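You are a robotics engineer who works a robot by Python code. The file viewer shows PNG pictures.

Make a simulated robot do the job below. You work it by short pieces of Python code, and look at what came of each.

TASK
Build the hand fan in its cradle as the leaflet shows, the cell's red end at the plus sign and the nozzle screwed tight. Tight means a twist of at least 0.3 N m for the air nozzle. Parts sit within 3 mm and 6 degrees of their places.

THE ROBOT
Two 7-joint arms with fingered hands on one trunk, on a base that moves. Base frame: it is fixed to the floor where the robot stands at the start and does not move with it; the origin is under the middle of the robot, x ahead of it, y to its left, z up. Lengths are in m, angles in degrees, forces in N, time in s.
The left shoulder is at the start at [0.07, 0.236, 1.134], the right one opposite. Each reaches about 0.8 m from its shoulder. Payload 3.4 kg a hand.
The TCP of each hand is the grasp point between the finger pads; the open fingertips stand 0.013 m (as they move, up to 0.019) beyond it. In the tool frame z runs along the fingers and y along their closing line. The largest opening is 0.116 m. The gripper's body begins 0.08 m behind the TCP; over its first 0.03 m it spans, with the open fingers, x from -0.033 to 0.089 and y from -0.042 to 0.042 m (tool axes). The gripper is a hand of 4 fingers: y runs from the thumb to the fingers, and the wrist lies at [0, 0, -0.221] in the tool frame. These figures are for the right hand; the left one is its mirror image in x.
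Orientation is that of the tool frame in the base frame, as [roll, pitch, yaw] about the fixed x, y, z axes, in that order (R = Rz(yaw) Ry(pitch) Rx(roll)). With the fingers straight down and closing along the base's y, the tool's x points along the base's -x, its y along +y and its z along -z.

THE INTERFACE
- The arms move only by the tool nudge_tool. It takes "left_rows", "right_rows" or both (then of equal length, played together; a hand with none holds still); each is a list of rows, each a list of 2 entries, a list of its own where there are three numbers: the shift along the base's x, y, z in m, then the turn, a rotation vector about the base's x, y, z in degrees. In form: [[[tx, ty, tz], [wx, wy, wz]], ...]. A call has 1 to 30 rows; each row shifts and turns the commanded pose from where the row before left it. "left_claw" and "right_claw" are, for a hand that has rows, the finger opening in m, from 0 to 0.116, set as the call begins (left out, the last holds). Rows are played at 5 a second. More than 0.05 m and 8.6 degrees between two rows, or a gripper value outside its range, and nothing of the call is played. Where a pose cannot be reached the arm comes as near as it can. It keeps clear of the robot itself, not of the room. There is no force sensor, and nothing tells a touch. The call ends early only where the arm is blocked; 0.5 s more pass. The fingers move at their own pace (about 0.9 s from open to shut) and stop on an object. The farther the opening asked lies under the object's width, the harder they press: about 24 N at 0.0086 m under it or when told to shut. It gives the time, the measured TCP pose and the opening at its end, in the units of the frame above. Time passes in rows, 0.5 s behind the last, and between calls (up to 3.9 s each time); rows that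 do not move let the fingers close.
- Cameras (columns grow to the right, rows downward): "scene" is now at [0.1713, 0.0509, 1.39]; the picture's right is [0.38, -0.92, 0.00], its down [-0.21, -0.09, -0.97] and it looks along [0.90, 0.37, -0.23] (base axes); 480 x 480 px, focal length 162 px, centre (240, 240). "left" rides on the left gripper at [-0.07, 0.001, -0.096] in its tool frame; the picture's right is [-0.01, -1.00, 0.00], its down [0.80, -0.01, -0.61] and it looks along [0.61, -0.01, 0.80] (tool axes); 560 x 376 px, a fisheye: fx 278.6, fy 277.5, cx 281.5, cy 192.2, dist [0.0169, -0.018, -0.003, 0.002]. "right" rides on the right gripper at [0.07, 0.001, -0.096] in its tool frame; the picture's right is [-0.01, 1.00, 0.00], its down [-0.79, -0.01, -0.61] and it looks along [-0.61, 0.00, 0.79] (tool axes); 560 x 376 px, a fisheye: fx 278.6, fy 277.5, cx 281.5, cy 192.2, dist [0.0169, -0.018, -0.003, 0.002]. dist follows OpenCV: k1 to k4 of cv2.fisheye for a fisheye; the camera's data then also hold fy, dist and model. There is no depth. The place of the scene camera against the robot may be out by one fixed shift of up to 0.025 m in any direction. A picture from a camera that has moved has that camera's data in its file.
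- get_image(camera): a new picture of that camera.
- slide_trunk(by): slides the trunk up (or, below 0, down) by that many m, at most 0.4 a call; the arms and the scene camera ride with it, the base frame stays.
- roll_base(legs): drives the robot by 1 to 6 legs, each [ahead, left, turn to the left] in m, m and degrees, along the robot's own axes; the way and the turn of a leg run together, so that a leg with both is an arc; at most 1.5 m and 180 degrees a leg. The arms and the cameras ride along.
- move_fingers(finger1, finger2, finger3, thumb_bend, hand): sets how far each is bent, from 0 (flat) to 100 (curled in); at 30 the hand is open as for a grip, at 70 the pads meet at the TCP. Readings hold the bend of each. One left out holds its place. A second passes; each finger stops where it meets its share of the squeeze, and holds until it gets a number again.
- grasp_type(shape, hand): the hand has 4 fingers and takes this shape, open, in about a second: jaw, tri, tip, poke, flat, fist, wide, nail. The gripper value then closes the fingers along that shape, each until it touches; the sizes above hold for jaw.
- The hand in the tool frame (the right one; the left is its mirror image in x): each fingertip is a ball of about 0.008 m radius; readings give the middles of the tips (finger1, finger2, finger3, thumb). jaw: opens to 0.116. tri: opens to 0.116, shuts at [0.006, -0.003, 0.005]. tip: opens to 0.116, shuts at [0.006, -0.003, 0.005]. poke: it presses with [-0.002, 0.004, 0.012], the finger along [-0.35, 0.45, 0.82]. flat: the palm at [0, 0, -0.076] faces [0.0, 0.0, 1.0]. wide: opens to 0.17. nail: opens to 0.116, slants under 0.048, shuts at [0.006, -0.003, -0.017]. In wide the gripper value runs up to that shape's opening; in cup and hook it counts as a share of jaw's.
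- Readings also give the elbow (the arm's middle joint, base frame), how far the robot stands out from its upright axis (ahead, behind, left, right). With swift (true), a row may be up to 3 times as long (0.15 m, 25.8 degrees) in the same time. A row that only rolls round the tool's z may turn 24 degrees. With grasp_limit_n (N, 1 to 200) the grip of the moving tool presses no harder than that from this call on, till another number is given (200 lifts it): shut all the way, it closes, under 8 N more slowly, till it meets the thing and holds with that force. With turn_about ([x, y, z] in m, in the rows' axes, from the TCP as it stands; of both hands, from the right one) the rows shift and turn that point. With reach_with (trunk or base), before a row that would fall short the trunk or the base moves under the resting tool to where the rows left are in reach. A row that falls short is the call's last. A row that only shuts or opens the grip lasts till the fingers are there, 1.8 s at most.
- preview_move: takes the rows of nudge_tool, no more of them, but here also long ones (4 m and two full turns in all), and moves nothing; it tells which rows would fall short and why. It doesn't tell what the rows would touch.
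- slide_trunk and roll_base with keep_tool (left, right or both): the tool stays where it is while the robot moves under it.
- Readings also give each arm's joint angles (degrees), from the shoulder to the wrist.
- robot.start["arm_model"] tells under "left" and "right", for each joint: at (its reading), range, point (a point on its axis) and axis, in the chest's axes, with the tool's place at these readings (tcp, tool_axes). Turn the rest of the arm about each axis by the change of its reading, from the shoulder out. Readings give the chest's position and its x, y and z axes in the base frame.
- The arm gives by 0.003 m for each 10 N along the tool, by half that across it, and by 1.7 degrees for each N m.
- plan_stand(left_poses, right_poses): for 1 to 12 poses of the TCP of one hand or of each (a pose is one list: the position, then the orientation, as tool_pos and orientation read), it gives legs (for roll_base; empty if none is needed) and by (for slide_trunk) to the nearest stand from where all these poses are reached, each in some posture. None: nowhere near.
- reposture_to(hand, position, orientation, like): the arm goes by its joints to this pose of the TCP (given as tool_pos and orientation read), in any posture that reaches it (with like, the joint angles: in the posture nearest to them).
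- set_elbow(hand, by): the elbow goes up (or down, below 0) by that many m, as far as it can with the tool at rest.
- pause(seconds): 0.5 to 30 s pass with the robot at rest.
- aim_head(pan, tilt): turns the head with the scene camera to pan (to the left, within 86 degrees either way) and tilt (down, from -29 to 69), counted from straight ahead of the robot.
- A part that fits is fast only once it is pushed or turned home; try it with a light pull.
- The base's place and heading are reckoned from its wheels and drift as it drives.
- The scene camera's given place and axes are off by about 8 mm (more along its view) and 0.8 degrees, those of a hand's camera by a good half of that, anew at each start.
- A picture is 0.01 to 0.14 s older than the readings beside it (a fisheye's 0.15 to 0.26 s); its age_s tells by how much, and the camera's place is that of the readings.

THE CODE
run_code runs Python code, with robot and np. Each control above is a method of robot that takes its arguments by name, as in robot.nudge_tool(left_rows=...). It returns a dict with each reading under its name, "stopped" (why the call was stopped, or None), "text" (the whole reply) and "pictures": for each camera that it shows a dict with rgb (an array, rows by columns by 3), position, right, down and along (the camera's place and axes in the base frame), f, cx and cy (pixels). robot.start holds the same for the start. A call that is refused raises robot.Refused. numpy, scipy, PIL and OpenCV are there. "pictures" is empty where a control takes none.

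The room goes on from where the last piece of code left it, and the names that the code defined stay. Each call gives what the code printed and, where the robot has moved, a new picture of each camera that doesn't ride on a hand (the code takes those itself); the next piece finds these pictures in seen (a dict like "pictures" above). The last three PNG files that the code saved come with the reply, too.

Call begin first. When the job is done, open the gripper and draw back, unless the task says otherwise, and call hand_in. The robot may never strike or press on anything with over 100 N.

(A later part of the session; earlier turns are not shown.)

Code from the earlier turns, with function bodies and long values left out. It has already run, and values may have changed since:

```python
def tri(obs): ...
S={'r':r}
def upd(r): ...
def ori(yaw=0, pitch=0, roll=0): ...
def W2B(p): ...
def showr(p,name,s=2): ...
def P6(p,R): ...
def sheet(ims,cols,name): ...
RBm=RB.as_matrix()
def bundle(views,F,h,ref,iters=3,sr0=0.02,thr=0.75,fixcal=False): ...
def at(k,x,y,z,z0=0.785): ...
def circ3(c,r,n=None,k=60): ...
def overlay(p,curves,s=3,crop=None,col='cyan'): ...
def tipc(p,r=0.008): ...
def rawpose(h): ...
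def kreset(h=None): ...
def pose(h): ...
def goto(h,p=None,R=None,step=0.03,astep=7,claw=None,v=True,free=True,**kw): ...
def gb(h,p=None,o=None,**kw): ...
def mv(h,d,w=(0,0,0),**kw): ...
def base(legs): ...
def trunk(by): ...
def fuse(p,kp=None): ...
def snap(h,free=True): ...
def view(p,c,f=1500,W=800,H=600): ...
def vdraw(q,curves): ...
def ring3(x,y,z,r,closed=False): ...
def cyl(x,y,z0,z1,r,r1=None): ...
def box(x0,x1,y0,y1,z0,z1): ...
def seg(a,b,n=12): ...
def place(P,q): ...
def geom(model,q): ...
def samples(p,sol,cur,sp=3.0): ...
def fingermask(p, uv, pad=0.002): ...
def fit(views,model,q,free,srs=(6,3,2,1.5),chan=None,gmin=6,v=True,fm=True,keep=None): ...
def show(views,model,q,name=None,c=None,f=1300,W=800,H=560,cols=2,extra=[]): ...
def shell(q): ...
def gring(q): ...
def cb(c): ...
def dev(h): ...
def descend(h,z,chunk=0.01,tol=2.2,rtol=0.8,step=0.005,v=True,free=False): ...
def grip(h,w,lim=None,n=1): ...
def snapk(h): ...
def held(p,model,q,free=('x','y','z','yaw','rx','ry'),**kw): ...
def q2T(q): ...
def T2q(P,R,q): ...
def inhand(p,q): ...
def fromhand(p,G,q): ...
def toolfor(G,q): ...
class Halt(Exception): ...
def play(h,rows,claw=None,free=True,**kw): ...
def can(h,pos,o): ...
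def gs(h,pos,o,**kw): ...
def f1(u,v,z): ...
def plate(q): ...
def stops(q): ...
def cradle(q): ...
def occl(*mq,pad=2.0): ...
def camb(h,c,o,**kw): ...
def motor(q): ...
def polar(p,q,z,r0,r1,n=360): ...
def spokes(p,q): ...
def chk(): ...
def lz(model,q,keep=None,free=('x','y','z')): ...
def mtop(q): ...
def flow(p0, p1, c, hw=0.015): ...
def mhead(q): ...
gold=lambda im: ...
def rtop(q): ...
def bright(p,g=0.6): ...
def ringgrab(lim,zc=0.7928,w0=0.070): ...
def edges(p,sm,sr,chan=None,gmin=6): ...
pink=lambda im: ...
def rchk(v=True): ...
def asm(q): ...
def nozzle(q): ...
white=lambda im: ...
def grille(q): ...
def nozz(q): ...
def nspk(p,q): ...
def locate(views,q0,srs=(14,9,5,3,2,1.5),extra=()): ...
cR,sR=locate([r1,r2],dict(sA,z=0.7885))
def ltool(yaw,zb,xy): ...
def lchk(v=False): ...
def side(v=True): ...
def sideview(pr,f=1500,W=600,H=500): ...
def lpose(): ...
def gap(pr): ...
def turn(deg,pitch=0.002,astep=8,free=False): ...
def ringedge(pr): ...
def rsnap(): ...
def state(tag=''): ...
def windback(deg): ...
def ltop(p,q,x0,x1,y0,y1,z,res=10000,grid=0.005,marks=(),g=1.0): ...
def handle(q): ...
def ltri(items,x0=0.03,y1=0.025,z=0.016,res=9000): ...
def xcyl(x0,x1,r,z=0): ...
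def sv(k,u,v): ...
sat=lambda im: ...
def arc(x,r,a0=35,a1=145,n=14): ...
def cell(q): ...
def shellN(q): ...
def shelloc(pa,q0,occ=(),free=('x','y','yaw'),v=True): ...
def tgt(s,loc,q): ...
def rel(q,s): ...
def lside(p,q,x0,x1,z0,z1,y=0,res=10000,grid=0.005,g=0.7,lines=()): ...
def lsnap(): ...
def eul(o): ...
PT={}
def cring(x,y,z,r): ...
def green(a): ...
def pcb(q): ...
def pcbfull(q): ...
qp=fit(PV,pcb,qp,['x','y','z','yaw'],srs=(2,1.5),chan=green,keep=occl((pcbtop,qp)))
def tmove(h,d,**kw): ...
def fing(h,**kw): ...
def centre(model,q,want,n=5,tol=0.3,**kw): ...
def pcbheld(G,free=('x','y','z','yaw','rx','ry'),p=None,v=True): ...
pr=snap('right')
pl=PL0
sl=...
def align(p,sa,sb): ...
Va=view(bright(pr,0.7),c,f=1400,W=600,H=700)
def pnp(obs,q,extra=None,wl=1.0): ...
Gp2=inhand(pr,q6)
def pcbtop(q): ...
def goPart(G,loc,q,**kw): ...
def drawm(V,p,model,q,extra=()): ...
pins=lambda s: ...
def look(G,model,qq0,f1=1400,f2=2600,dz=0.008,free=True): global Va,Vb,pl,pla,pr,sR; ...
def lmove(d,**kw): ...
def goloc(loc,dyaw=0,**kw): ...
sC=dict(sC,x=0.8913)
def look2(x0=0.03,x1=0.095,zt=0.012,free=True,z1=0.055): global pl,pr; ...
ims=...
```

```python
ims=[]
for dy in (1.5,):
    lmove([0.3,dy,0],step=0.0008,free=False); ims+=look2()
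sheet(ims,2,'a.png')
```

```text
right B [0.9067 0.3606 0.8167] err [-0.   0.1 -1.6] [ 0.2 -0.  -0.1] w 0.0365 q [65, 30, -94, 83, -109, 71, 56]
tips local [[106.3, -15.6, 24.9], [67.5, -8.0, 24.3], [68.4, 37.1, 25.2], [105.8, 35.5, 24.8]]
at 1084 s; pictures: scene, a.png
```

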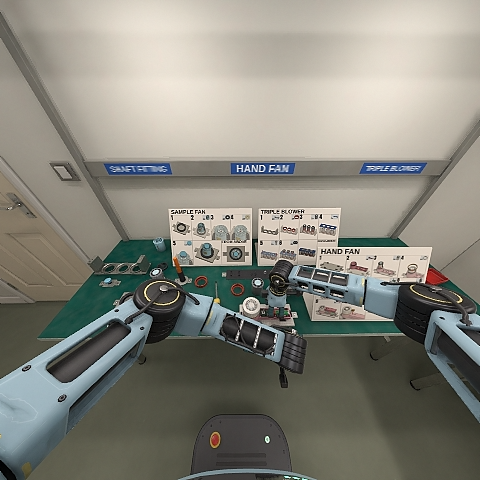

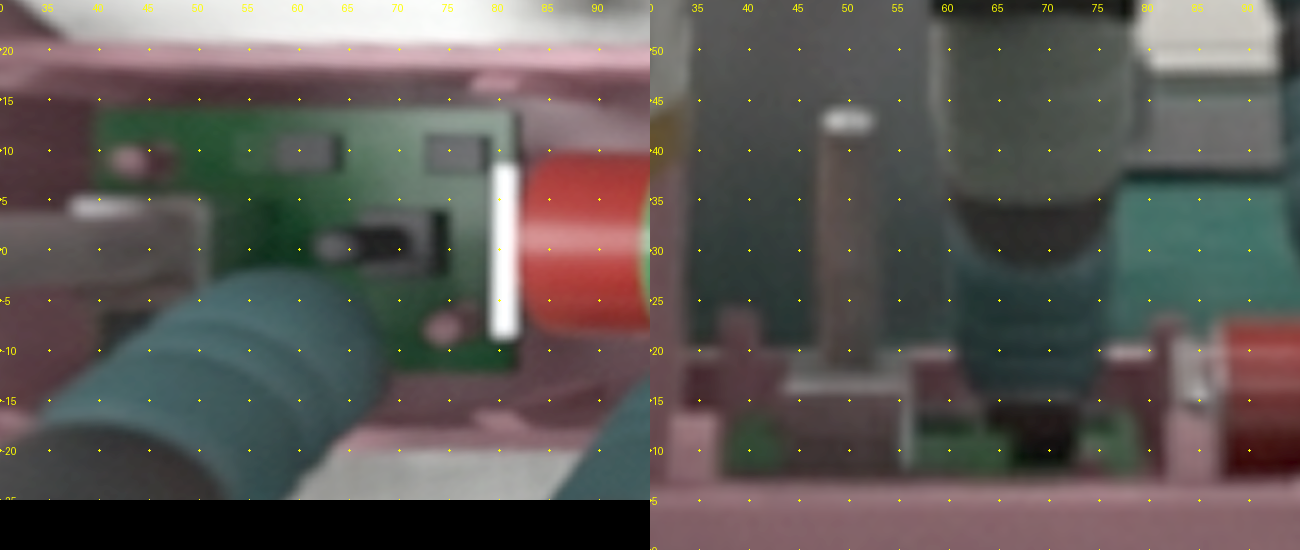

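```python
lmove([0,-4,0],step=0.002,free=False)
lmove([0,0,25],step=0.008)
grip('right',0.05,n=2)
goloc([85,0,62],step=0.01)
ims=look2(zt=0.0096)
qP=tgt(sC,[0.0591,0,0.0096],qp)
sR=fit([pr],shellN,sC,['x','yaw'],srs=(3,2,1.5),chan=pink,gmin=5,keep=lambda p,uv,P:(P[:,2]<0.826))
qP=fit([pr],pcb,qP,['x','y','yaw'],srs=(3,2,1.5),chan=green,keep=occl((pcbtop,qP))); print(rel(qP,sR))
sheet(ims,2,'a.png'); showr(pr,'b.png')
```

```text
right B [0.9018 0.3595 0.8179] err [-0.9 -0.8 -0.4] [ 0.2 -0.  -0.1] w 0.0365 q [65, 31, -94, 85, -110, 71, 57]
right B [0.9023 0.3599 0.8431] err [-0.5 -0.3 -0.2] [ 0.2 -0.  -0.1] w 0.0365 q [67, 32, -93, 88, -108, 74, 58]
grip 0.0496 [[0.0194, 0.0332, 0.0053], [-0.0191, 0.0328, 0.0057], [-0.0195, -0.031, 0.0044], [0.019, -0.0332, 0.0055]] dev [-0.2 -0.1 -0. ] [ 0.1 -0.  -0. ]
right B [0.8986 0.3608 0.8497] err [ 2.  -1.6 -0.1] [-0.1 -0.  -0.1] w 0.0496 q [68, 33, -93, 90, -109, 75, 59]
tips local [[105.2, -32.5, 56.6], [66.7, -32.0, 56.2], [66.4, 31.8, 57.4], [104.9, 33.9, 56.3]]
fit n 157 med|e| 0.17 x=0.8911(0.08) yaw=-86.7019(0.05)
fit n 57 med|e| 0.19 x=0.8951(0.06) y=0.3890(0.13) yaw=-86.6005(0.26)
(array([58.3,  0.6,  9.6]), np.float64(0.1))
at 1089 s; pictures: scene, a.png, b.png
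```

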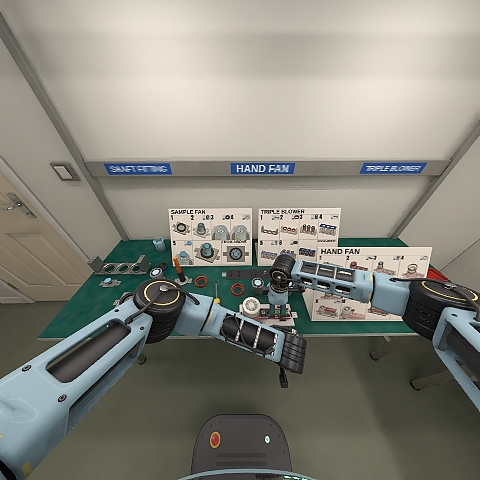

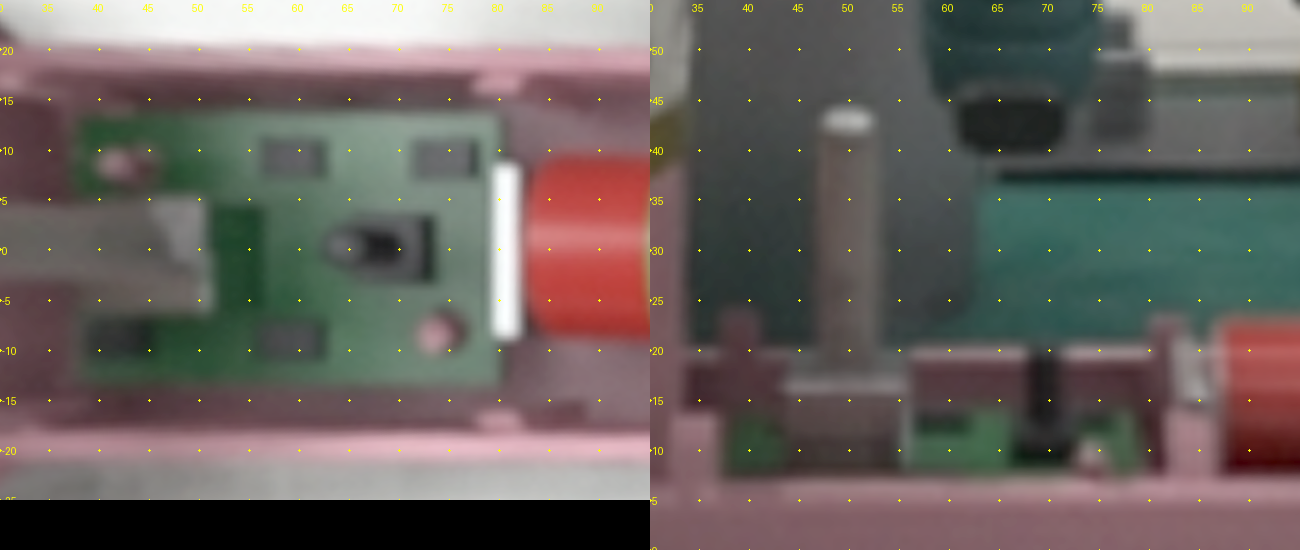

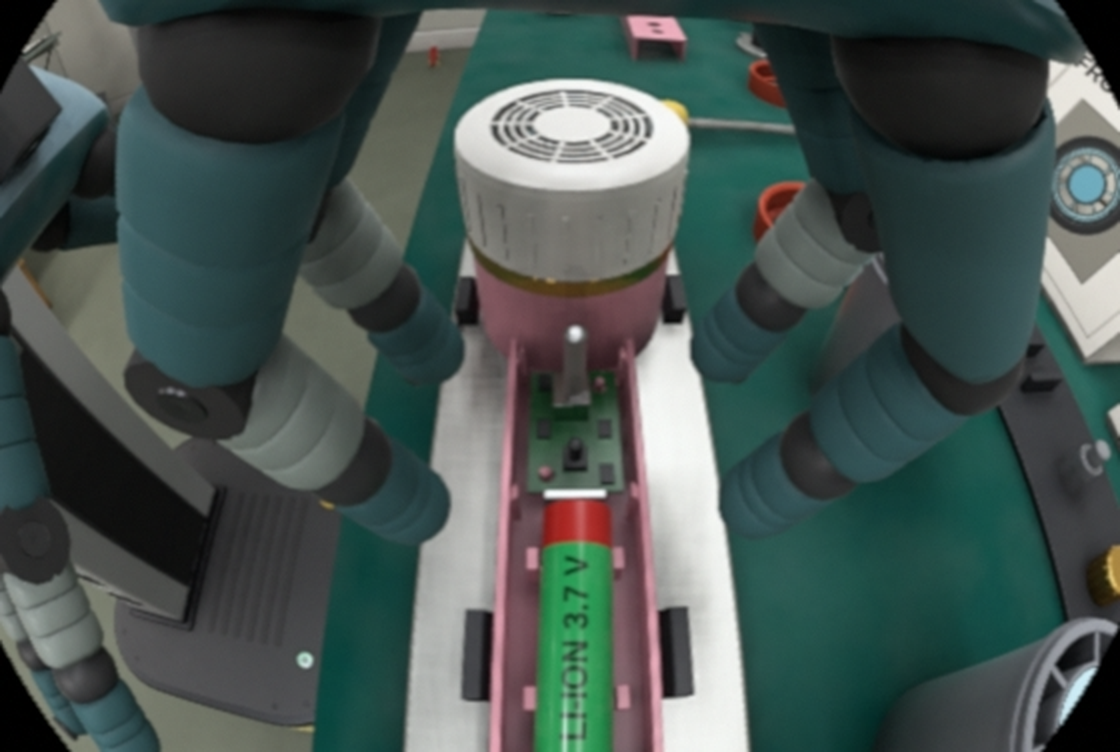

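```python
goloc([85,0,66],step=0.01)
grip('right',0.02,lim=40,n=2)
ty=S['r']['right_fingertips'][1][1]*1000
goloc([69.2,ty,62],step=0.006)
ims=[look2(z1=0.07)[1]]
for z in (57,55,53,51.5):
    descend('right',sC['z']+z/1000,chunk=0.005,step=0.002,tol=9)
    ims.append(look2(free=False,z1=0.07)[1].crop((0,100,450,700)))
ims[0]=ims[0].crop((0,100,450,700))
sheet(ims,3,'a.png')
```

```text
right B [0.8967 0.3625 0.853 ] err [ 0.1  0.1 -0.8] [-0.   0.   0.5] w 0.0496 q [68, 33, -92, 90, -108, 76, 59]
grip 0.0182 [[0.0186, 0.0176, 0.0057], [-0.0183, 0.0167, 0.0049], [-0.0198, -0.0173, 0.0049], [0.0186, -0.0185, 0.0051]] dev [ 0.   0.3 -0.7] [-0.   0.1  0.2]
right B [0.9133 0.3805 0.8506] err [1.  1.4 0.8] [ 0.  -0.2 -0.1] w 0.019 q [68, 28, -92, 84, -108, 75, 58]
tips local [[87.9, -0.1, 56.7], [49.8, -0.6, 57.9], [49.3, 34.8, 58.1], [87.3, 35.5, 57.3]]
  z 0.8449 dev [-1.5 -0.5 -1. ] [ 0.  -0.1 -0.1] w 0.019
  z 0.8448 dev [-1.5 -0.4 -0.9] [ 0.  -0.1 -0.1] w 0.019
tips local [[88.5, -2.3, 50.6], [50.4, -2.8, 51.8], [49.9, 32.6, 51.9], [87.9, 33.3, 51.1]]
  z 0.8428 dev [-1.4 -0.1  0.6] [ 0.  -0.1 -0.1] w 0.019
tips local [[87.7, -1.5, 50.1], [49.6, -2.0, 51.3], [49.1, 33.4, 51.5], [87.1, 34.1, 50.6]]
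  z 0.8408 dev [-0.3  0.   2.7] [ 0.1 -0.1 -0.1] w 0.0197
tips local [[87.9, -1.3, 49.7], [49.4, -1.4, 51.1], [49.2, 33.5, 51.0], [87.2, 34.3, 50.1]]
  z 0.8393 dev [-0.4  0.   4.6] [0.1 0.1 0. ] w 0.019
tips local [[87.5, -2.3, 48.9], [48.3, -2.2, 49.4], [48.7, 32.5, 50.3], [86.7, 33.3, 49.3]]
at 1099 s; pictures: scene, a.png
```

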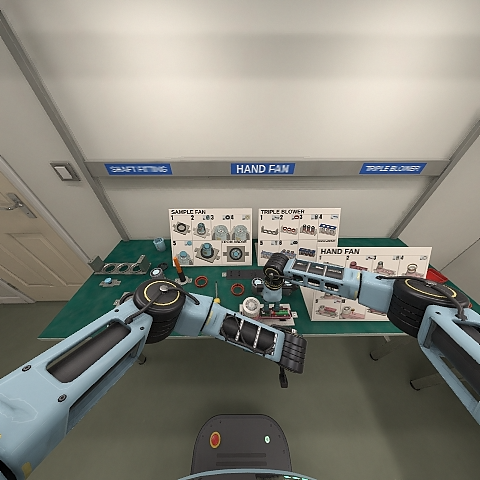

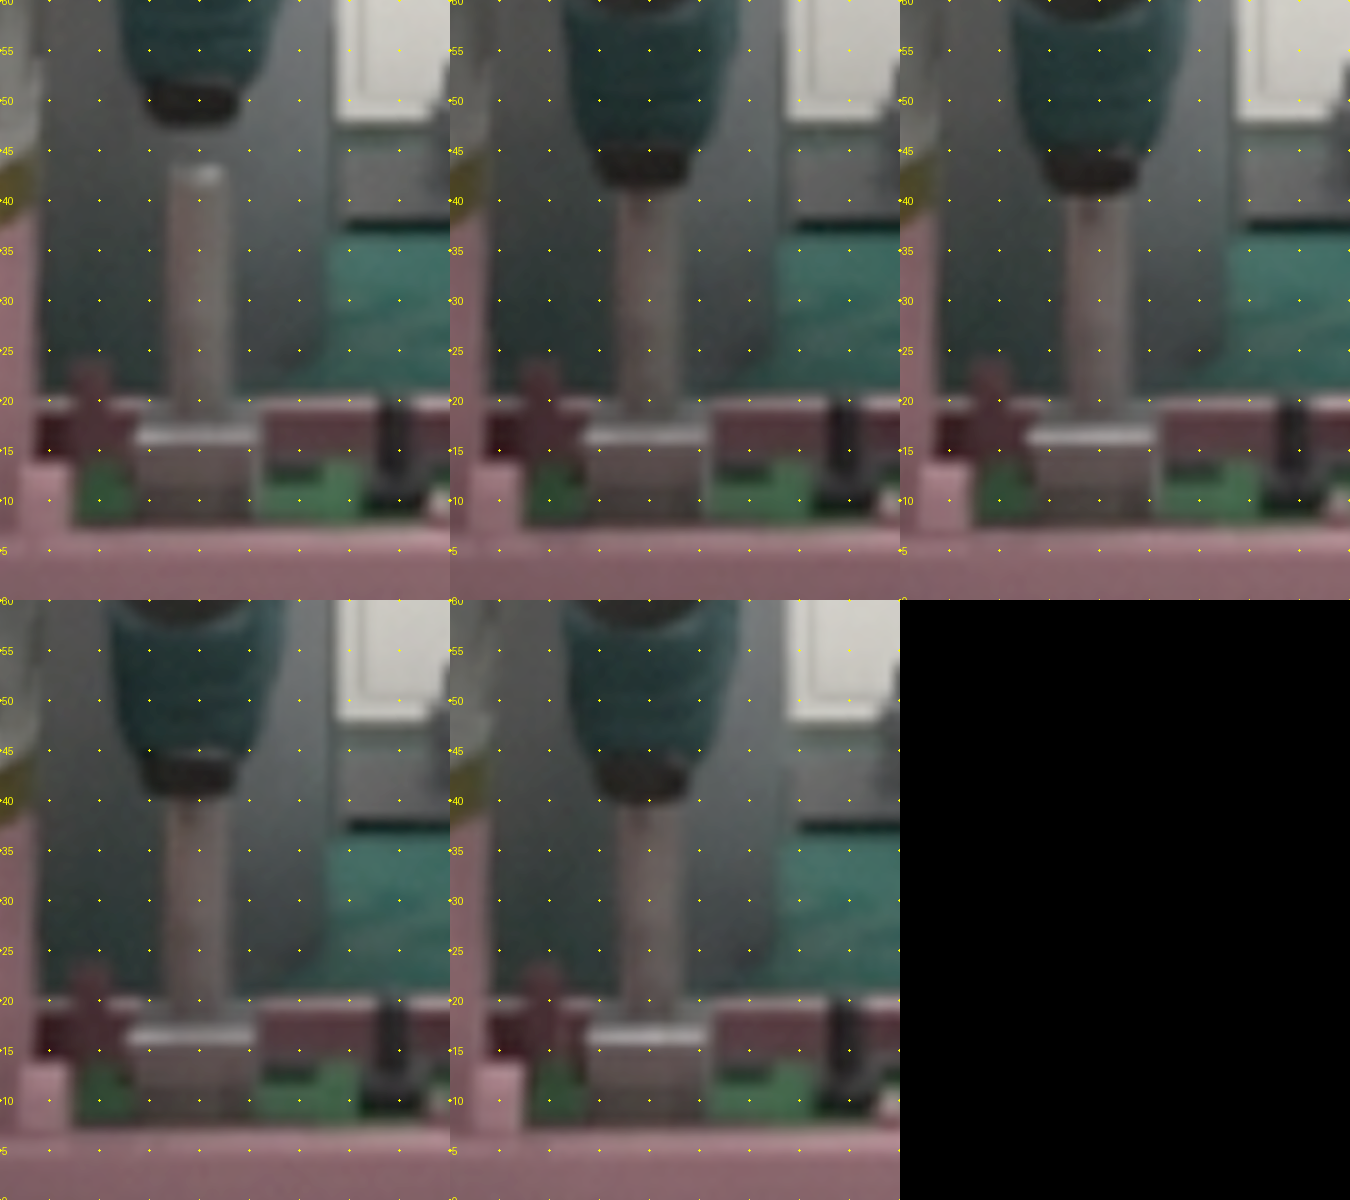

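```python
lmove([0,0,12],step=0.004,free=False)
goloc([90,0,100],step=0.015)
ims=look2(zt=0.0096); sheet(ims,2,'c.png')
def totray():
    gs('left',[0.755,0.40,0.86],ori(-185,-20,0),v=False)
    gs('left',[0.74,0.52,1.0],ori(-180,-10,0),v=False)
    gs('right',[0.90,0.36,0.95],ori(93.3,0,0),claw=0.05)
    base([[0.14,0.04,0]])
totray()
gs('right',[1.105,0.38,0.87],ori(93.3,0,0)); BV=[snap('right')]
gs('right',[1.107,0.33,0.85],ori(93.3,0,0)); BV.append(snap('right'))
gs('right',[1.107,0.29,0.85],ori(93.3,0,0)); BV.append(snap('right'))
gs('right',[1.10,0.355,0.90],ori(50,0,0),claw=0.08)
gs('right',[1.10,0.355,0.875],ori(3,0,0)); BV.append(snap('right'))
sheet([np.asarray(p['rgb'])[::-1,::-1] for p in BV],2,'a.png')
BVV=[view(bright(p,0.7),[1.107,0.355,0.795],f=1500,W=700,H=700) for p in BV]
sheet([v['rgb'] for v in BVV],2,'b.png')
```

```text
right B [0.9116 0.3786 0.8518] err [-0.7 -0.7  0.5] [-0.2  0.1  0. ] w 0.0184 q [68, 28, -92, 84, -108, 76, 58]
right B [0.8962 0.357  0.8882] err [-0.7 -0.3  0.4] [-0.1 -0.1 -0. ] w 0.0189 q [72, 35, -92, 95, -106, 78, 60]
tips local [[109.4, -17.5, 94.6], [71.0, -18.3, 95.5], [70.7, 17.4, 95.8], [108.7, 18.1, 95.0]]
right B [0.8987 0.3615 0.9506] err [-1.3  1.5  0.6] [-0.2 -0.   0.2] w 0.049 q [77, 37, -88, 98, -101, 85, 61]
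base [0.5594 0.5084 0.    ] 9.9 stands [0.534, 0.263, 0.405, 0.441]
right B [1.1047 0.3792 0.8684] err [-0.3 -0.8 -1.6] [-0.1  0.2  0.2] w 0.0491 q [71, 28, -90, 72, -103, 76, 44]
right B [1.108  0.3302 0.8499] err [ 1.   0.2 -0.1] [ 0.4  0.2 -0.2] w 0.0491 q [68, 35, -90, 72, -102, 72, 39]
right B [1.1089 0.2887 0.8499] err [ 1.9 -1.3 -0.1] [-0.2  0.1 -0.2] w 0.0491 q [68, 39, -90, 73, -102, 72, 35]
right B [1.1002 0.3557 0.9009] err [0.2 0.7 0.9] [-0.5 -0.3 -0.1] w 0.0799 q [71, 35, -86, 80, -104, 80, 88]
right B [1.1009 0.356  0.8743] err [ 0.9  1.  -0.7] [-0.   0.2  0.1] w 0.0799 q [68, 34, -85, 77, -106, 78, 133]
at 1118 s; pictures: scene, c.png, a.png, b.png
```

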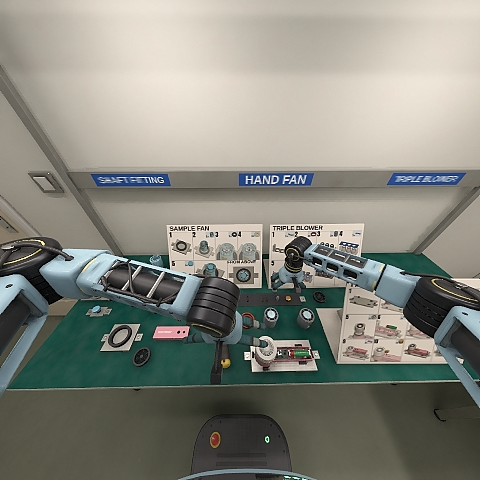

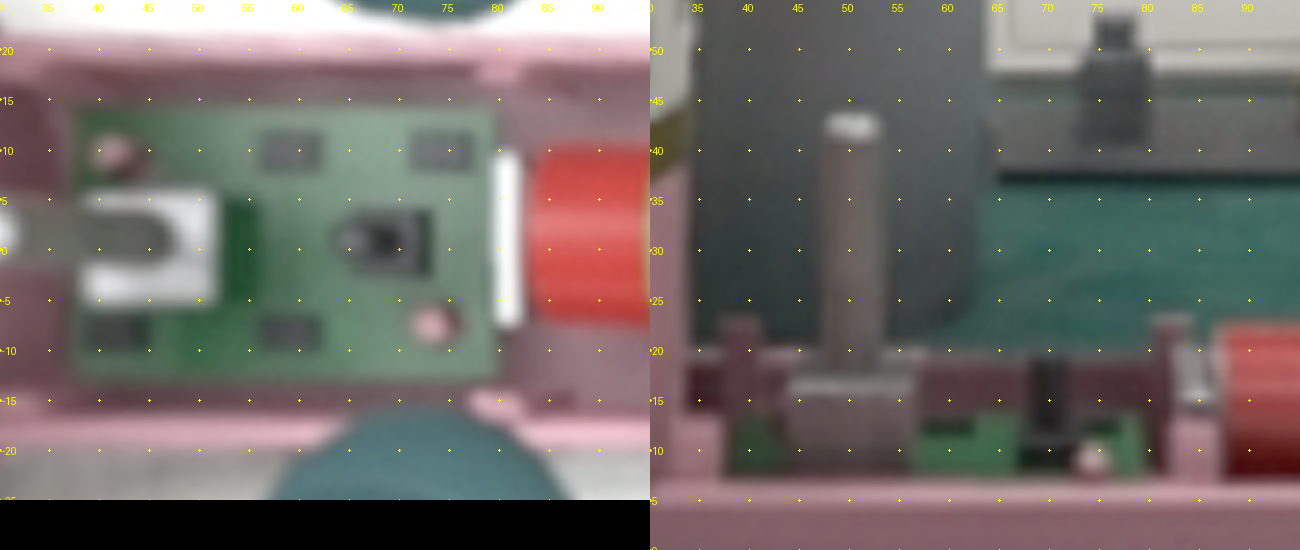

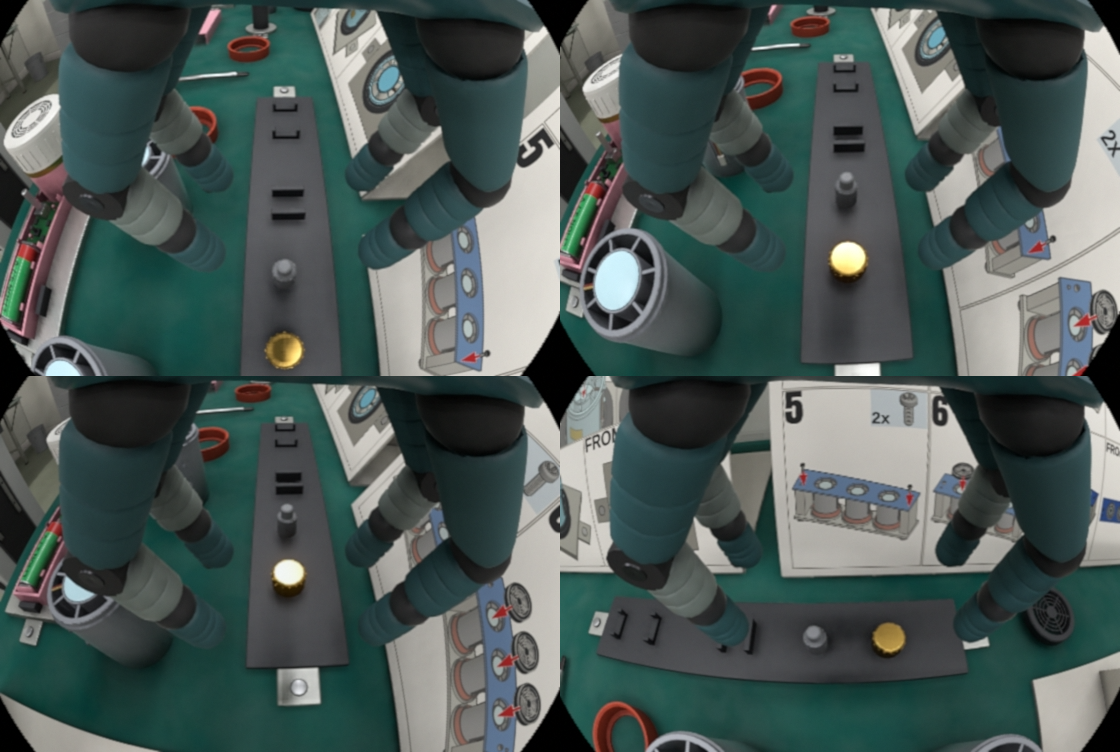

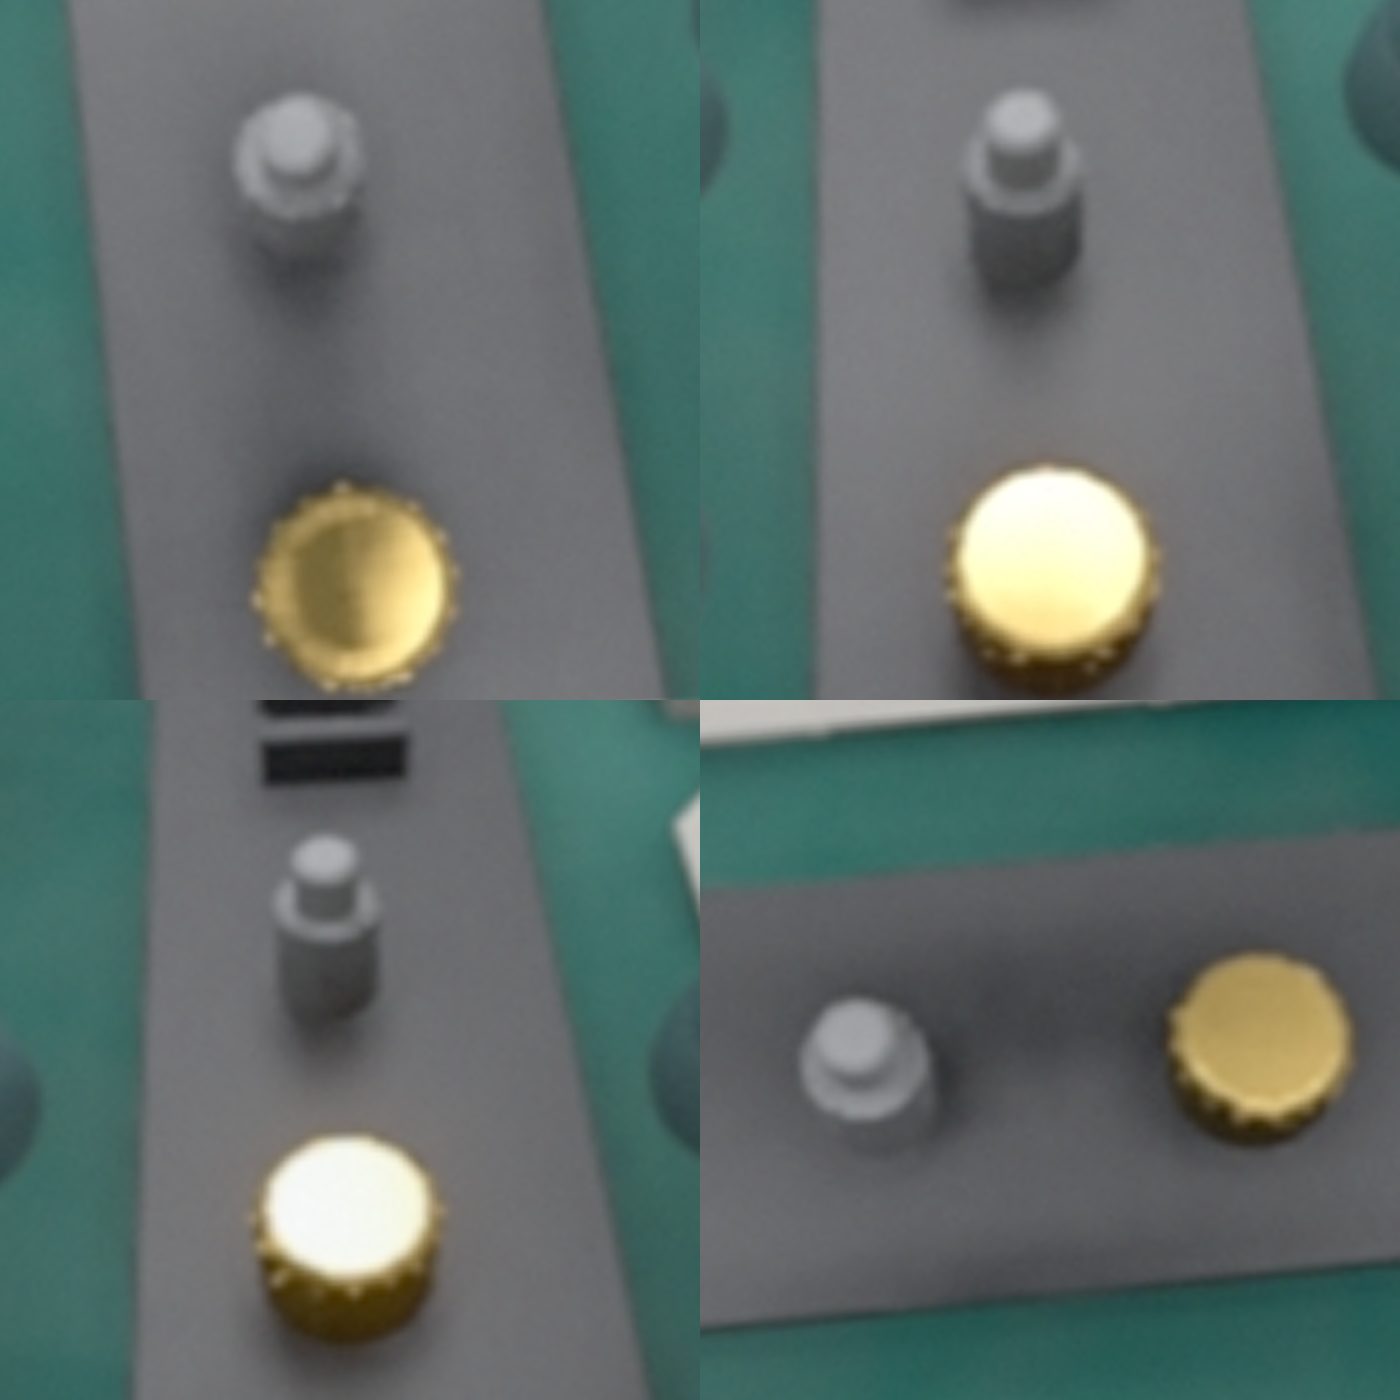

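```python
off=[(0,0),(700,0),(0,700),(700,700)]
pts={'btop':[(300,130),(1023,119),(325,858),(857,1033)],'bsh':[(299,160),(1023,165),(327,903),(865,1064)],'ktop':[(358,585),(1053,555),(348,1204),(1262,1030)]}
for k,v in pts.items():
    X,e=tri([(BVV[i],u[0]-off[i][0],u[1]-off[i][1]) for i,u in enumerate(v) if u]); PT[k]=W2B(X); print(k,PT[k].round(4),e)
# origin at the top of each part
def btn(q): return [cyl(0,0,-q['H'],-q['ht'],q['R']),cyl(0,0,-q['ht'],0,q['rt'])],[]
def btnc(q): return [],[cring(0,0,0,q['rt']),cring(0,0,-q['ht'],q['R'])[12:25] if False else cring(0,0,-q['ht'],q['R'])]
def btnall(q): return btn(q)[0],btnc(q)[1]
def knob(q): return [cyl(0,0,-q['H'],-0.001,q['R']),cyl(0,0,-0.001,0,q['R']-0.001)],[]
def knob(q): return [np.vstack([cyl(0,0,-q['H'],-0.001,q['R']),ring3(0,0,0,q['R']-0.001)])],[]
qb=dict(zip('xyz',PT['btop']),yaw=-86.5,rx=0,ry=0,H=0.0245,ht=0.007,R=0.007,rt=0.004)
qk=dict(zip('xyz',PT['ktop']),yaw=-86.5,rx=0,ry=0,H=0.015,R=0.0105)
yel=lambda im: im[...,0]+im[...,1]*0.3-1.3*im[...,2]
qk=fit(BV,knob,qk,['x','y','z','H','R'],srs=(3,2,1.5),chan=gold)
qb=fit(BV,btn,qb,['x','y','z','H','ht','R','rt'],srs=(2,1.5,1),gmin=2.5)
sheet(show([bright(p,.7) for p in BV],btnall,qb,f=2000,W=350,H=450)+show([bright(p,.7) for p in BV],knob,qk,f=2000,W=350,H=450),4,'a.png')
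```

```text
btop [1.1038 0.3765 0.809 ] [[5.5, -3.1], [-2.9, 1.6], [1.0, -2.3], [3.1, 4.0]]
bsh [1.1036 0.3765 0.8006] [[6.8, -5.9], [-3.5, 1.9], [-1.9, -0.4], [3.7, 1.4]]
ktop [1.1067 0.3291 0.7983] [[8.2, -3.0], [-2.6, -0.9], [0.5, -2.0], [4.7, 5.8]]
fit n 174 med|e| 0.49 x=1.1068(0.07) y=0.3292(0.08) z=0.7999(0.41) H=0.0023(0.59) R=0.0106(0.09)
fit n 223 med|e| 0.43 x=1.1038(0.06) y=0.3765(0.13) z=0.8091(0.26) H=0.0252(0.39) ht=0.0079(0.41) R=0.0069(0.10) rt=0.0037(0.15)
at 1118 s; pictures: a.png
```

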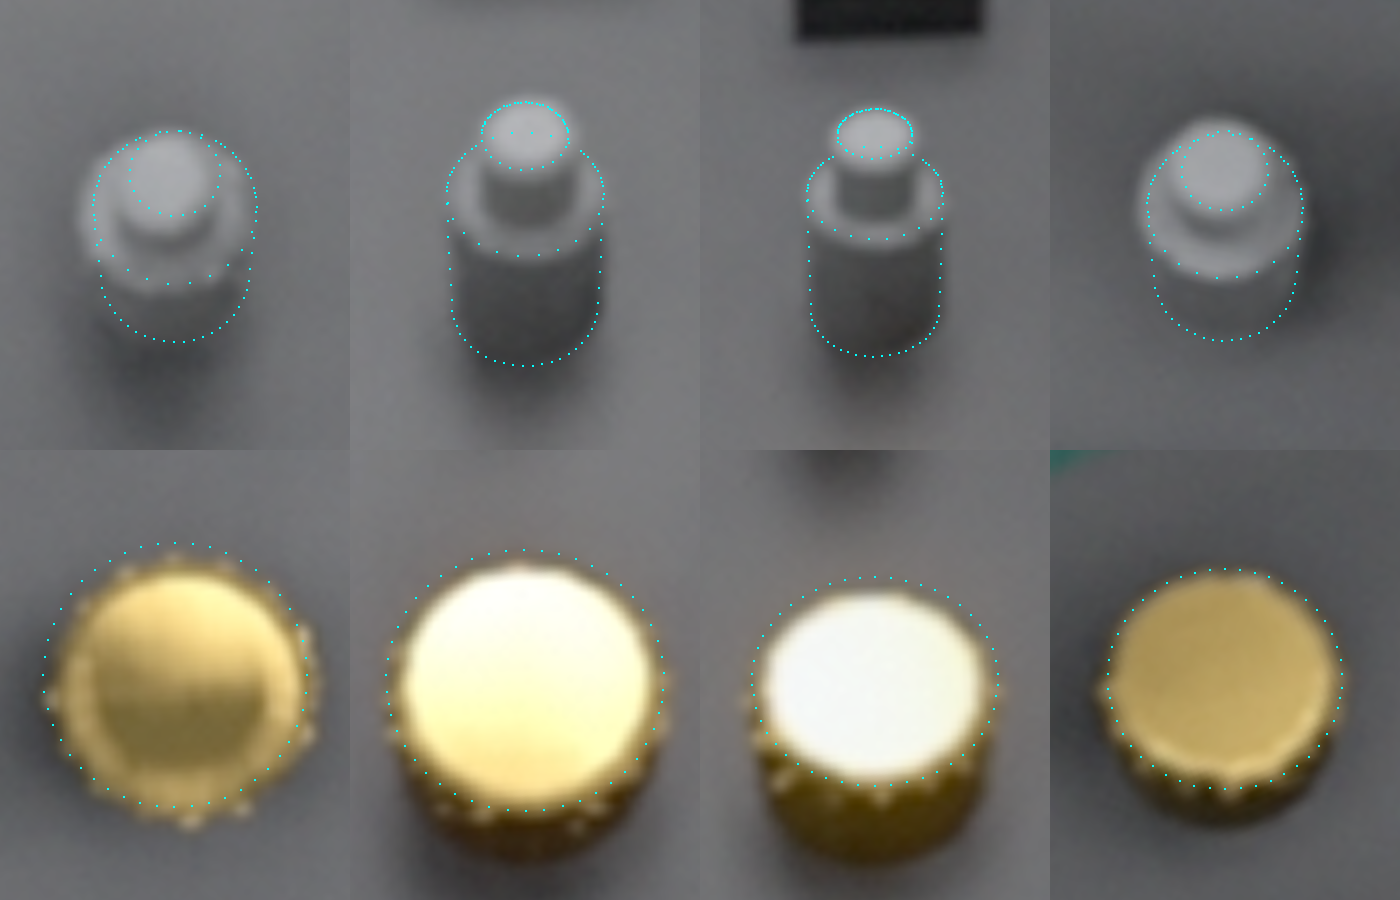

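```python
qb.update(R=0.007,rt=0.004,ht=0.008,H=0.025,z=0.809); qk.update(R=0.0102,H=0.0145,z=0.7985)
gs('right',[1.10,0.355,0.90],ori(50,0,0),claw=0.04)
t=place(np.array([[0.0187,0,-0.0125+0.0047]]),qb)[0]; print(t)
gs('right',t+[0,0,0.03],ori(93.4,0,0))
p=snap('right'); q2=fit([p],btn,qb,['x','y'],srs=(3,2,1.5),gmin=2.5)
t=place(np.array([[0.0187,0,-0.0125+0.0047]]),q2)[0]; print(t)
gs('right',t,ori(93.4,0,0),step=0.008)
p=snap('right'); q3=fit([p],btn,q2,['x','y'],srs=(3,2,1.5),gmin=2.5); print(inhand(p,q3)[0]*1000)
showr(p,'a.png'); show([bright(p,.7)],btnall,q3,'b.png',f=2000,W=900,H=500,cols=1,extra=[c@RBm for c in tipc(p)])
```

```text
right B [1.1007 0.356  0.9002] err [0.7 1.  0.2] [0.3 0.1 0.3] w 0.0405 q [71, 35, -86, 80, -103, 80, 87]
[1.1049 0.3578 0.8012]
right B [1.1046 0.3565 0.8318] err [-0.3 -1.3  0.6] [ 0.1  0.1 -0.1] w 0.0405 q [67, 30, -91, 70, -104, 71, 41]
fit n 66 med|e| 0.7 x=1.1048(0.10) y=0.3750(0.17)
[1.1059 0.3564 0.8012]
right B [1.1068 0.3572 0.8008] err [ 0.9  0.8 -0.4] [0.2 0.2 0. ] w 0.0405 q [64, 27, -91, 63, -104, 68, 39]
fit n 76 med|e| 0.72 x=1.1044(0.07) y=0.3749(0.10)
[-18.2984   0.863   -7.853 ]
at 1124 s; pictures: scene, a.png, b.png
```

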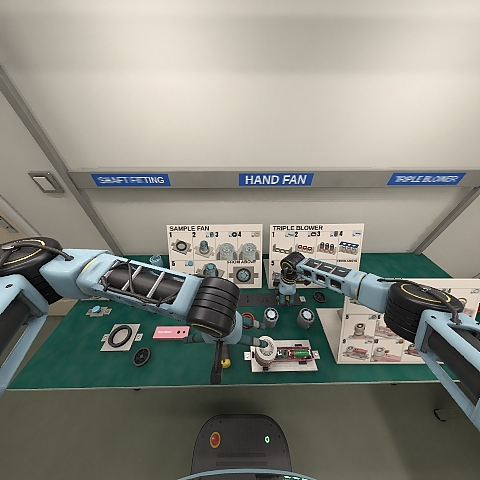

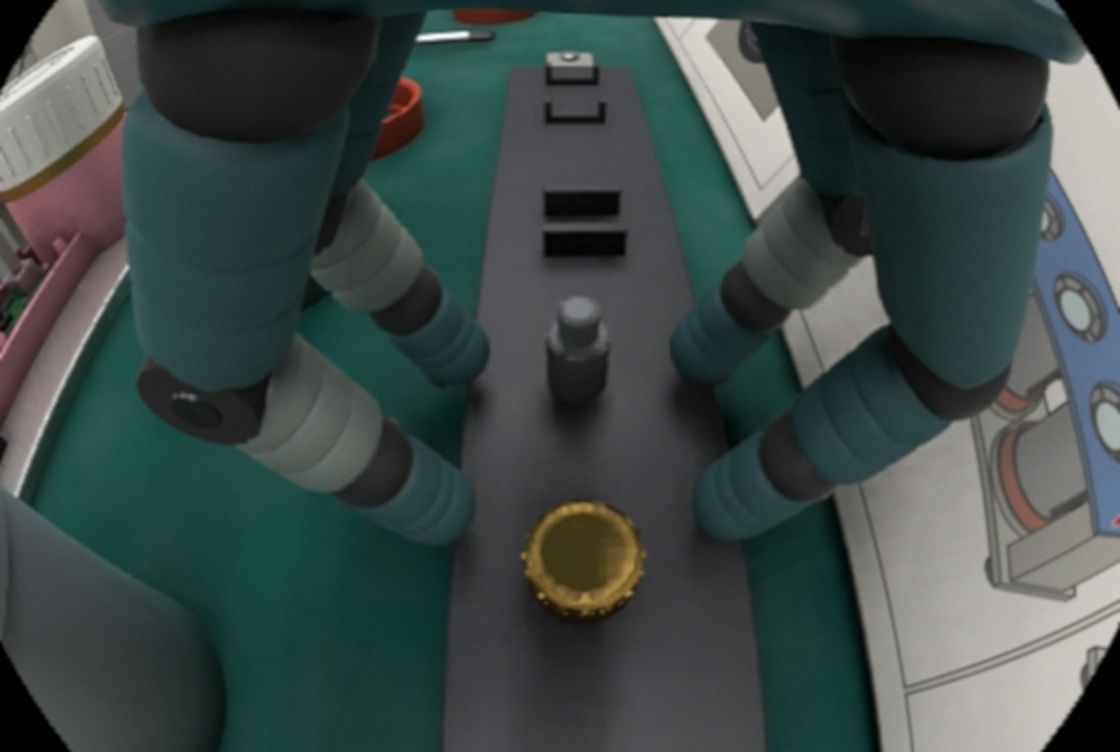

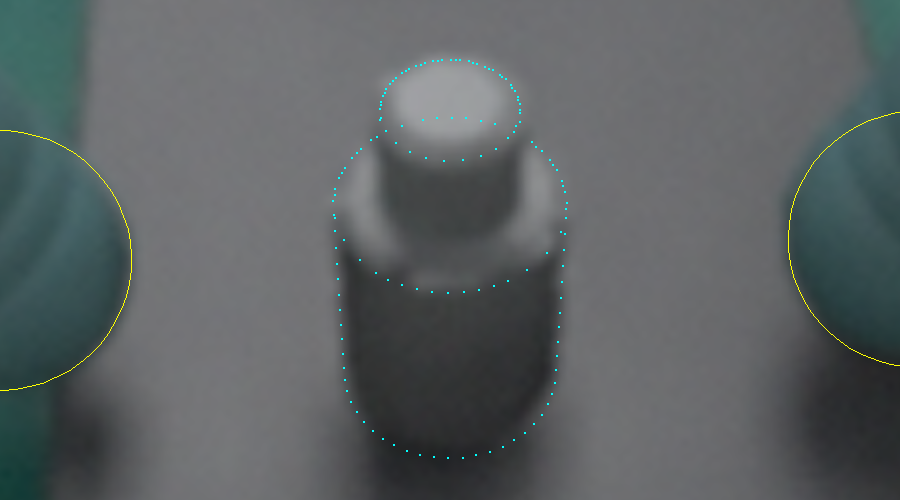

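```python
BV2=[p]
mv('right',[0,0,30],step=0.01)
mv('right',[-3,58,0],step=0.015); BV2.append(snap('right'))
mv('right',[0,-8,0],step=0.015); BV2.append(snap('right'))
mv('right',[3,-50,0],step=0.015); BV2.append(snap('right'))
mv('right',[2,-35,0],step=0.015); BV2.append(snap('right'))
for pp in BV2:
    fit([pp],btn,q3,['x','y'],srs=(3,2,1.5),gmin=2.5)
q4=fit(BV2,btn,q3,['x','y','z'],srs=(3,2,1.5),gmin=2.5)
sheet(show([bright(p,.7) for p in BV2],btnall,q4,f=1700,W=300,H=450),5,'a.png')
```

```text
right B [1.1063 0.3549 0.8317] err [ 0.2 -1.7  0.6] [ 0.1 -0.1 -0. ] w 0.0405 q [67, 30, -90, 69, -104, 71, 41]
right B [1.1036 0.4151 0.832 ] err [0.4 0.9 0.8] [-0.1  0.   0. ] w 0.0405 q [67, 21, -91, 65, -105, 72, 45]
right B [1.103  0.4069 0.8322] err [-0.3  0.5  0.8] [0.1 0.  0. ] w 0.0405 q [67, 22, -91, 66, -105, 72, 45]
right B [1.1071 0.3562 0.8318] err [ 0.8 -0.3  0.2] [ 0.1 -0.1 -0. ] w 0.0405 q [67, 30, -90, 69, -104, 71, 41]
right B [1.1077 0.3204 0.8324] err [-0.7 -1.1  0.8] [0.1 0.1 0. ] w 0.0405 q [67, 34, -90, 70, -103, 71, 37]
fit n 76 med|e| 0.73 x=1.1044(0.07) y=0.3748(0.11)
fit n 48 med|e| 0.35 x=1.1037(0.07) y=0.3764(0.08)
fit n 51 med|e| 0.31 x=1.1044(0.07) y=0.3758(0.08)
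fit n 68 med|e| 0.54 x=1.1043(0.08) y=0.3749(0.10)
fit n 74 med|e| 0.36 x=1.1037(0.08) y=0.3760(0.12)
fit n 312 med|e| 0.77 x=1.1041(0.05) y=0.3769(0.10) z=0.8065(0.19)
at 1131 s; pictures: scene, a.png
```

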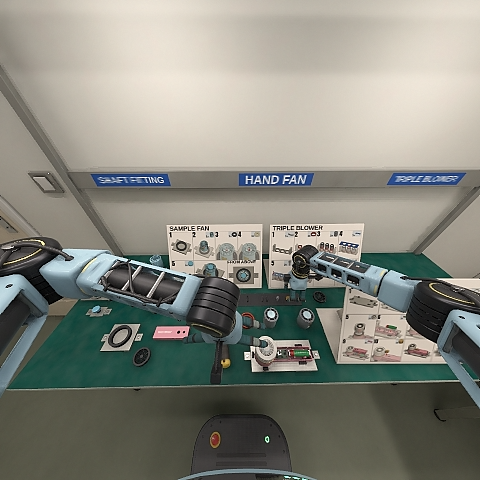

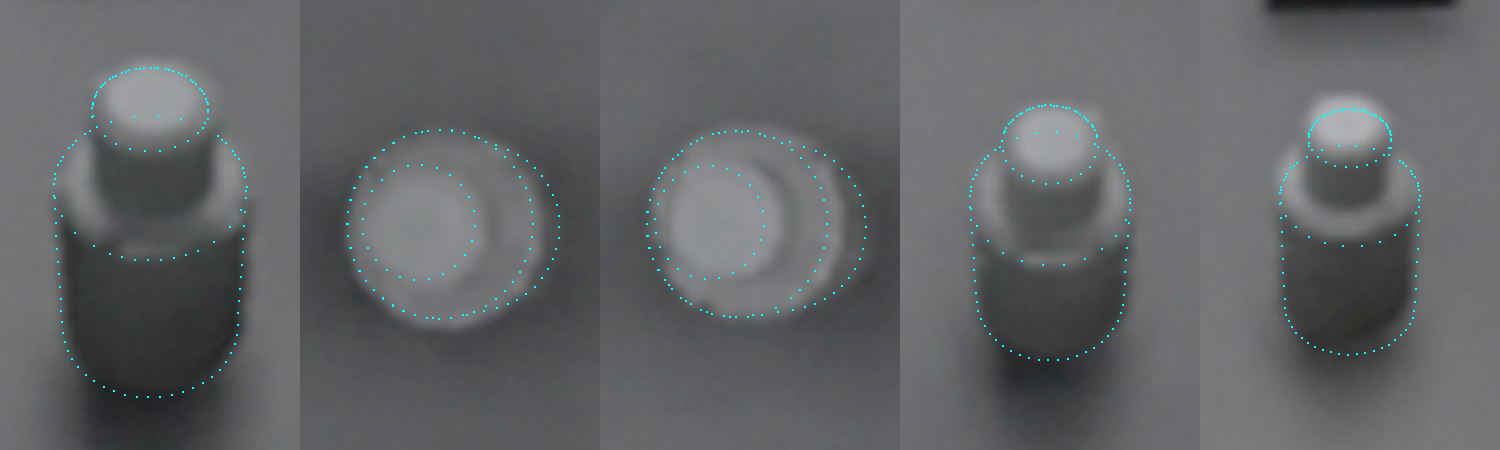

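```python
qb.update(x=1.1041,y=0.3758,z=0.8085)
def btnm(q): return [],[cring(0,0,-0.0003,q['rt']-0.0002)]
lum=lambda im: im.mean(-1)
def btnup(q): return [cyl(0,0,-q['H']+0.008,-q['ht'],q['R']),cyl(0,0,-q['ht'],0,q['rt'])],[]
def nobottom(q,dz=0.012): return lambda p,uv,P: P[:,2]>q['z']-dz
t=place(np.array([[0.0188,0,-0.012+0.0047]]),qb)[0]; print(t)
gs('right',t+[0,0,0.03],ori(93.4,0,0),step=0.015)
gs('right',t,ori(93.4,0,0),step=0.008)
q3=qb
for i in range(5):
    p=snap('right'); q3=fit([p],btnm,q3,['x','y'],srs=(3,2,1.5),chan=lum,gmin=2.5,v=False)
    g=inhand(p,q3)[0]*1000; e=g[:2]-[-18.8,0.2]; print(g.round(2),q3['y'])
    if abs(e[0])<0.35 and abs(e[1])<0.7: break
    tmove('right',[e[0],e[1],0],v=False)
ims=show([bright(p,.7)],btnall,q3,f=2000,W=600,H=500)
r=upd(robot.nudge_tool(right_rows=[[[0,0,0],[0,0,0]]],right_claw=0.04,grasp_limit_n=5))
fing('right',finger2=63,finger3=63)
p=snap('right'); q3=fit([p],btnm,q3,['x','y'],srs=(3,2,1.5),chan=lum,gmin=2.5,v=False); print(inhand(p,q3)[0]*1000)
ims+=show([bright(p,.7)],btnall,q3,f=2000,W=600,H=500,extra=[c@RBm for c in tipc(p)])
sheet(ims,2,'a.png')
```

```text
[1.1052 0.357  0.8012]
right B [1.1054 0.3559 0.8308] err [ 0.2 -1.1 -0.4] [-0.3 -0.4 -0.1] w 0.0405 q [67, 30, -90, 70, -105, 71, 42]
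right B [1.1038 0.358  0.8007] err [-1.5  0.9 -0.5] [-0.3 -0.1 -0.1] w 0.0405 q [64, 27, -91, 64, -106, 68, 40]
[-18.52  -1.61  -7.8 ] 0.37616102189344175
[-20.35   1.3   -6.86] 0.3771599220225564
[-18.54   0.54  -7.75] 0.3770840694519269
bend [56.0, 61.0, 59.0, 56.0] w 0.0411 [[0.0192, 0.028, 0.0039], [-0.0186, 0.0219, 0.005], [-0.0187, -0.0243, 0.0037], [0.0191, -0.0277, 0.0037]] None
[-18.0263  -0.0221  -7.7471]
at 1138 s; pictures: scene, a.png
```

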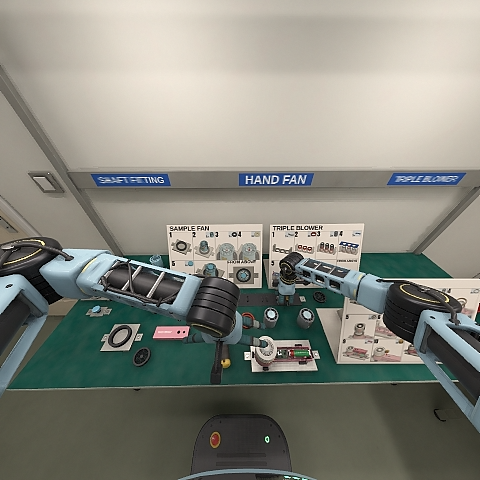

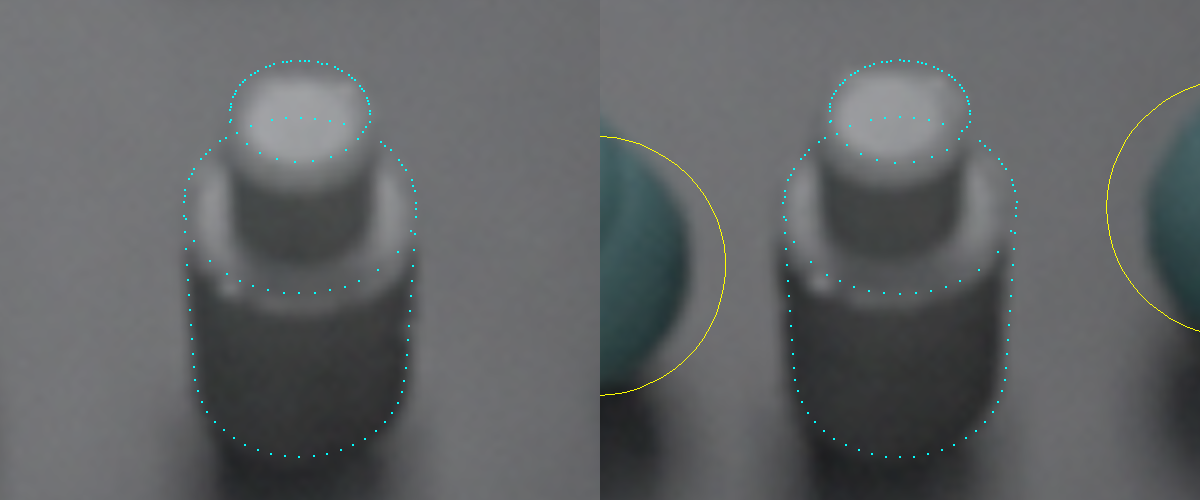

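```python
def btnf(q):
    a=np.linspace(-1.2,1.2,13)
    return btn(q)[0],[np.stack([q['R']*np.cos(a),q['R']*np.sin(a),np.full(13,-q['ht'])],1),np.stack([q['rt']*np.cos(a),q['rt']*np.sin(a),np.full(13,-0.0003)],1)]
q3=dict(qb)
for i in range(5):
    p=snap('right'); q3=fit([p],btnf,qb,['x','y'],srs=(3,2,1.5),gmin=2.5,v=False,fm=False)
    g=inhand(p,q3)[0]*1000; e=g[:2]-[-18.8,0.2]; print(g.round(2),q3['y'],S['r']['right_bend'])
    if abs(e[0])<0.4 and abs(e[1])<0.8: break
    tmove('right',[e[0]*0.8,e[1]*0.8,0],v=False)
ims=show([bright(p,.7)],btnall,q3,f=2000,W=900,H=500,extra=[c@RBm for c in tipc(p)])
sheet(ims,1,'a.png')
```

```text
[-16.88   0.62  -7.75] 0.37541883948326665 [56.0, 63.0, 62.0, 56.0]
[-17.96  -0.28  -7.82] 0.3750037258294885 [56.0, 63.0, 63.0, 56.0]
[-19.89   0.74  -7.85] 0.37609282541153793 [56.0, 63.0, 63.0, 56.0]
[-18.41   0.19  -8.3 ] 0.37551450883400217 [56.0, 63.0, 63.0, 56.0]
at 1142 s; pictures: scene, a.png
```

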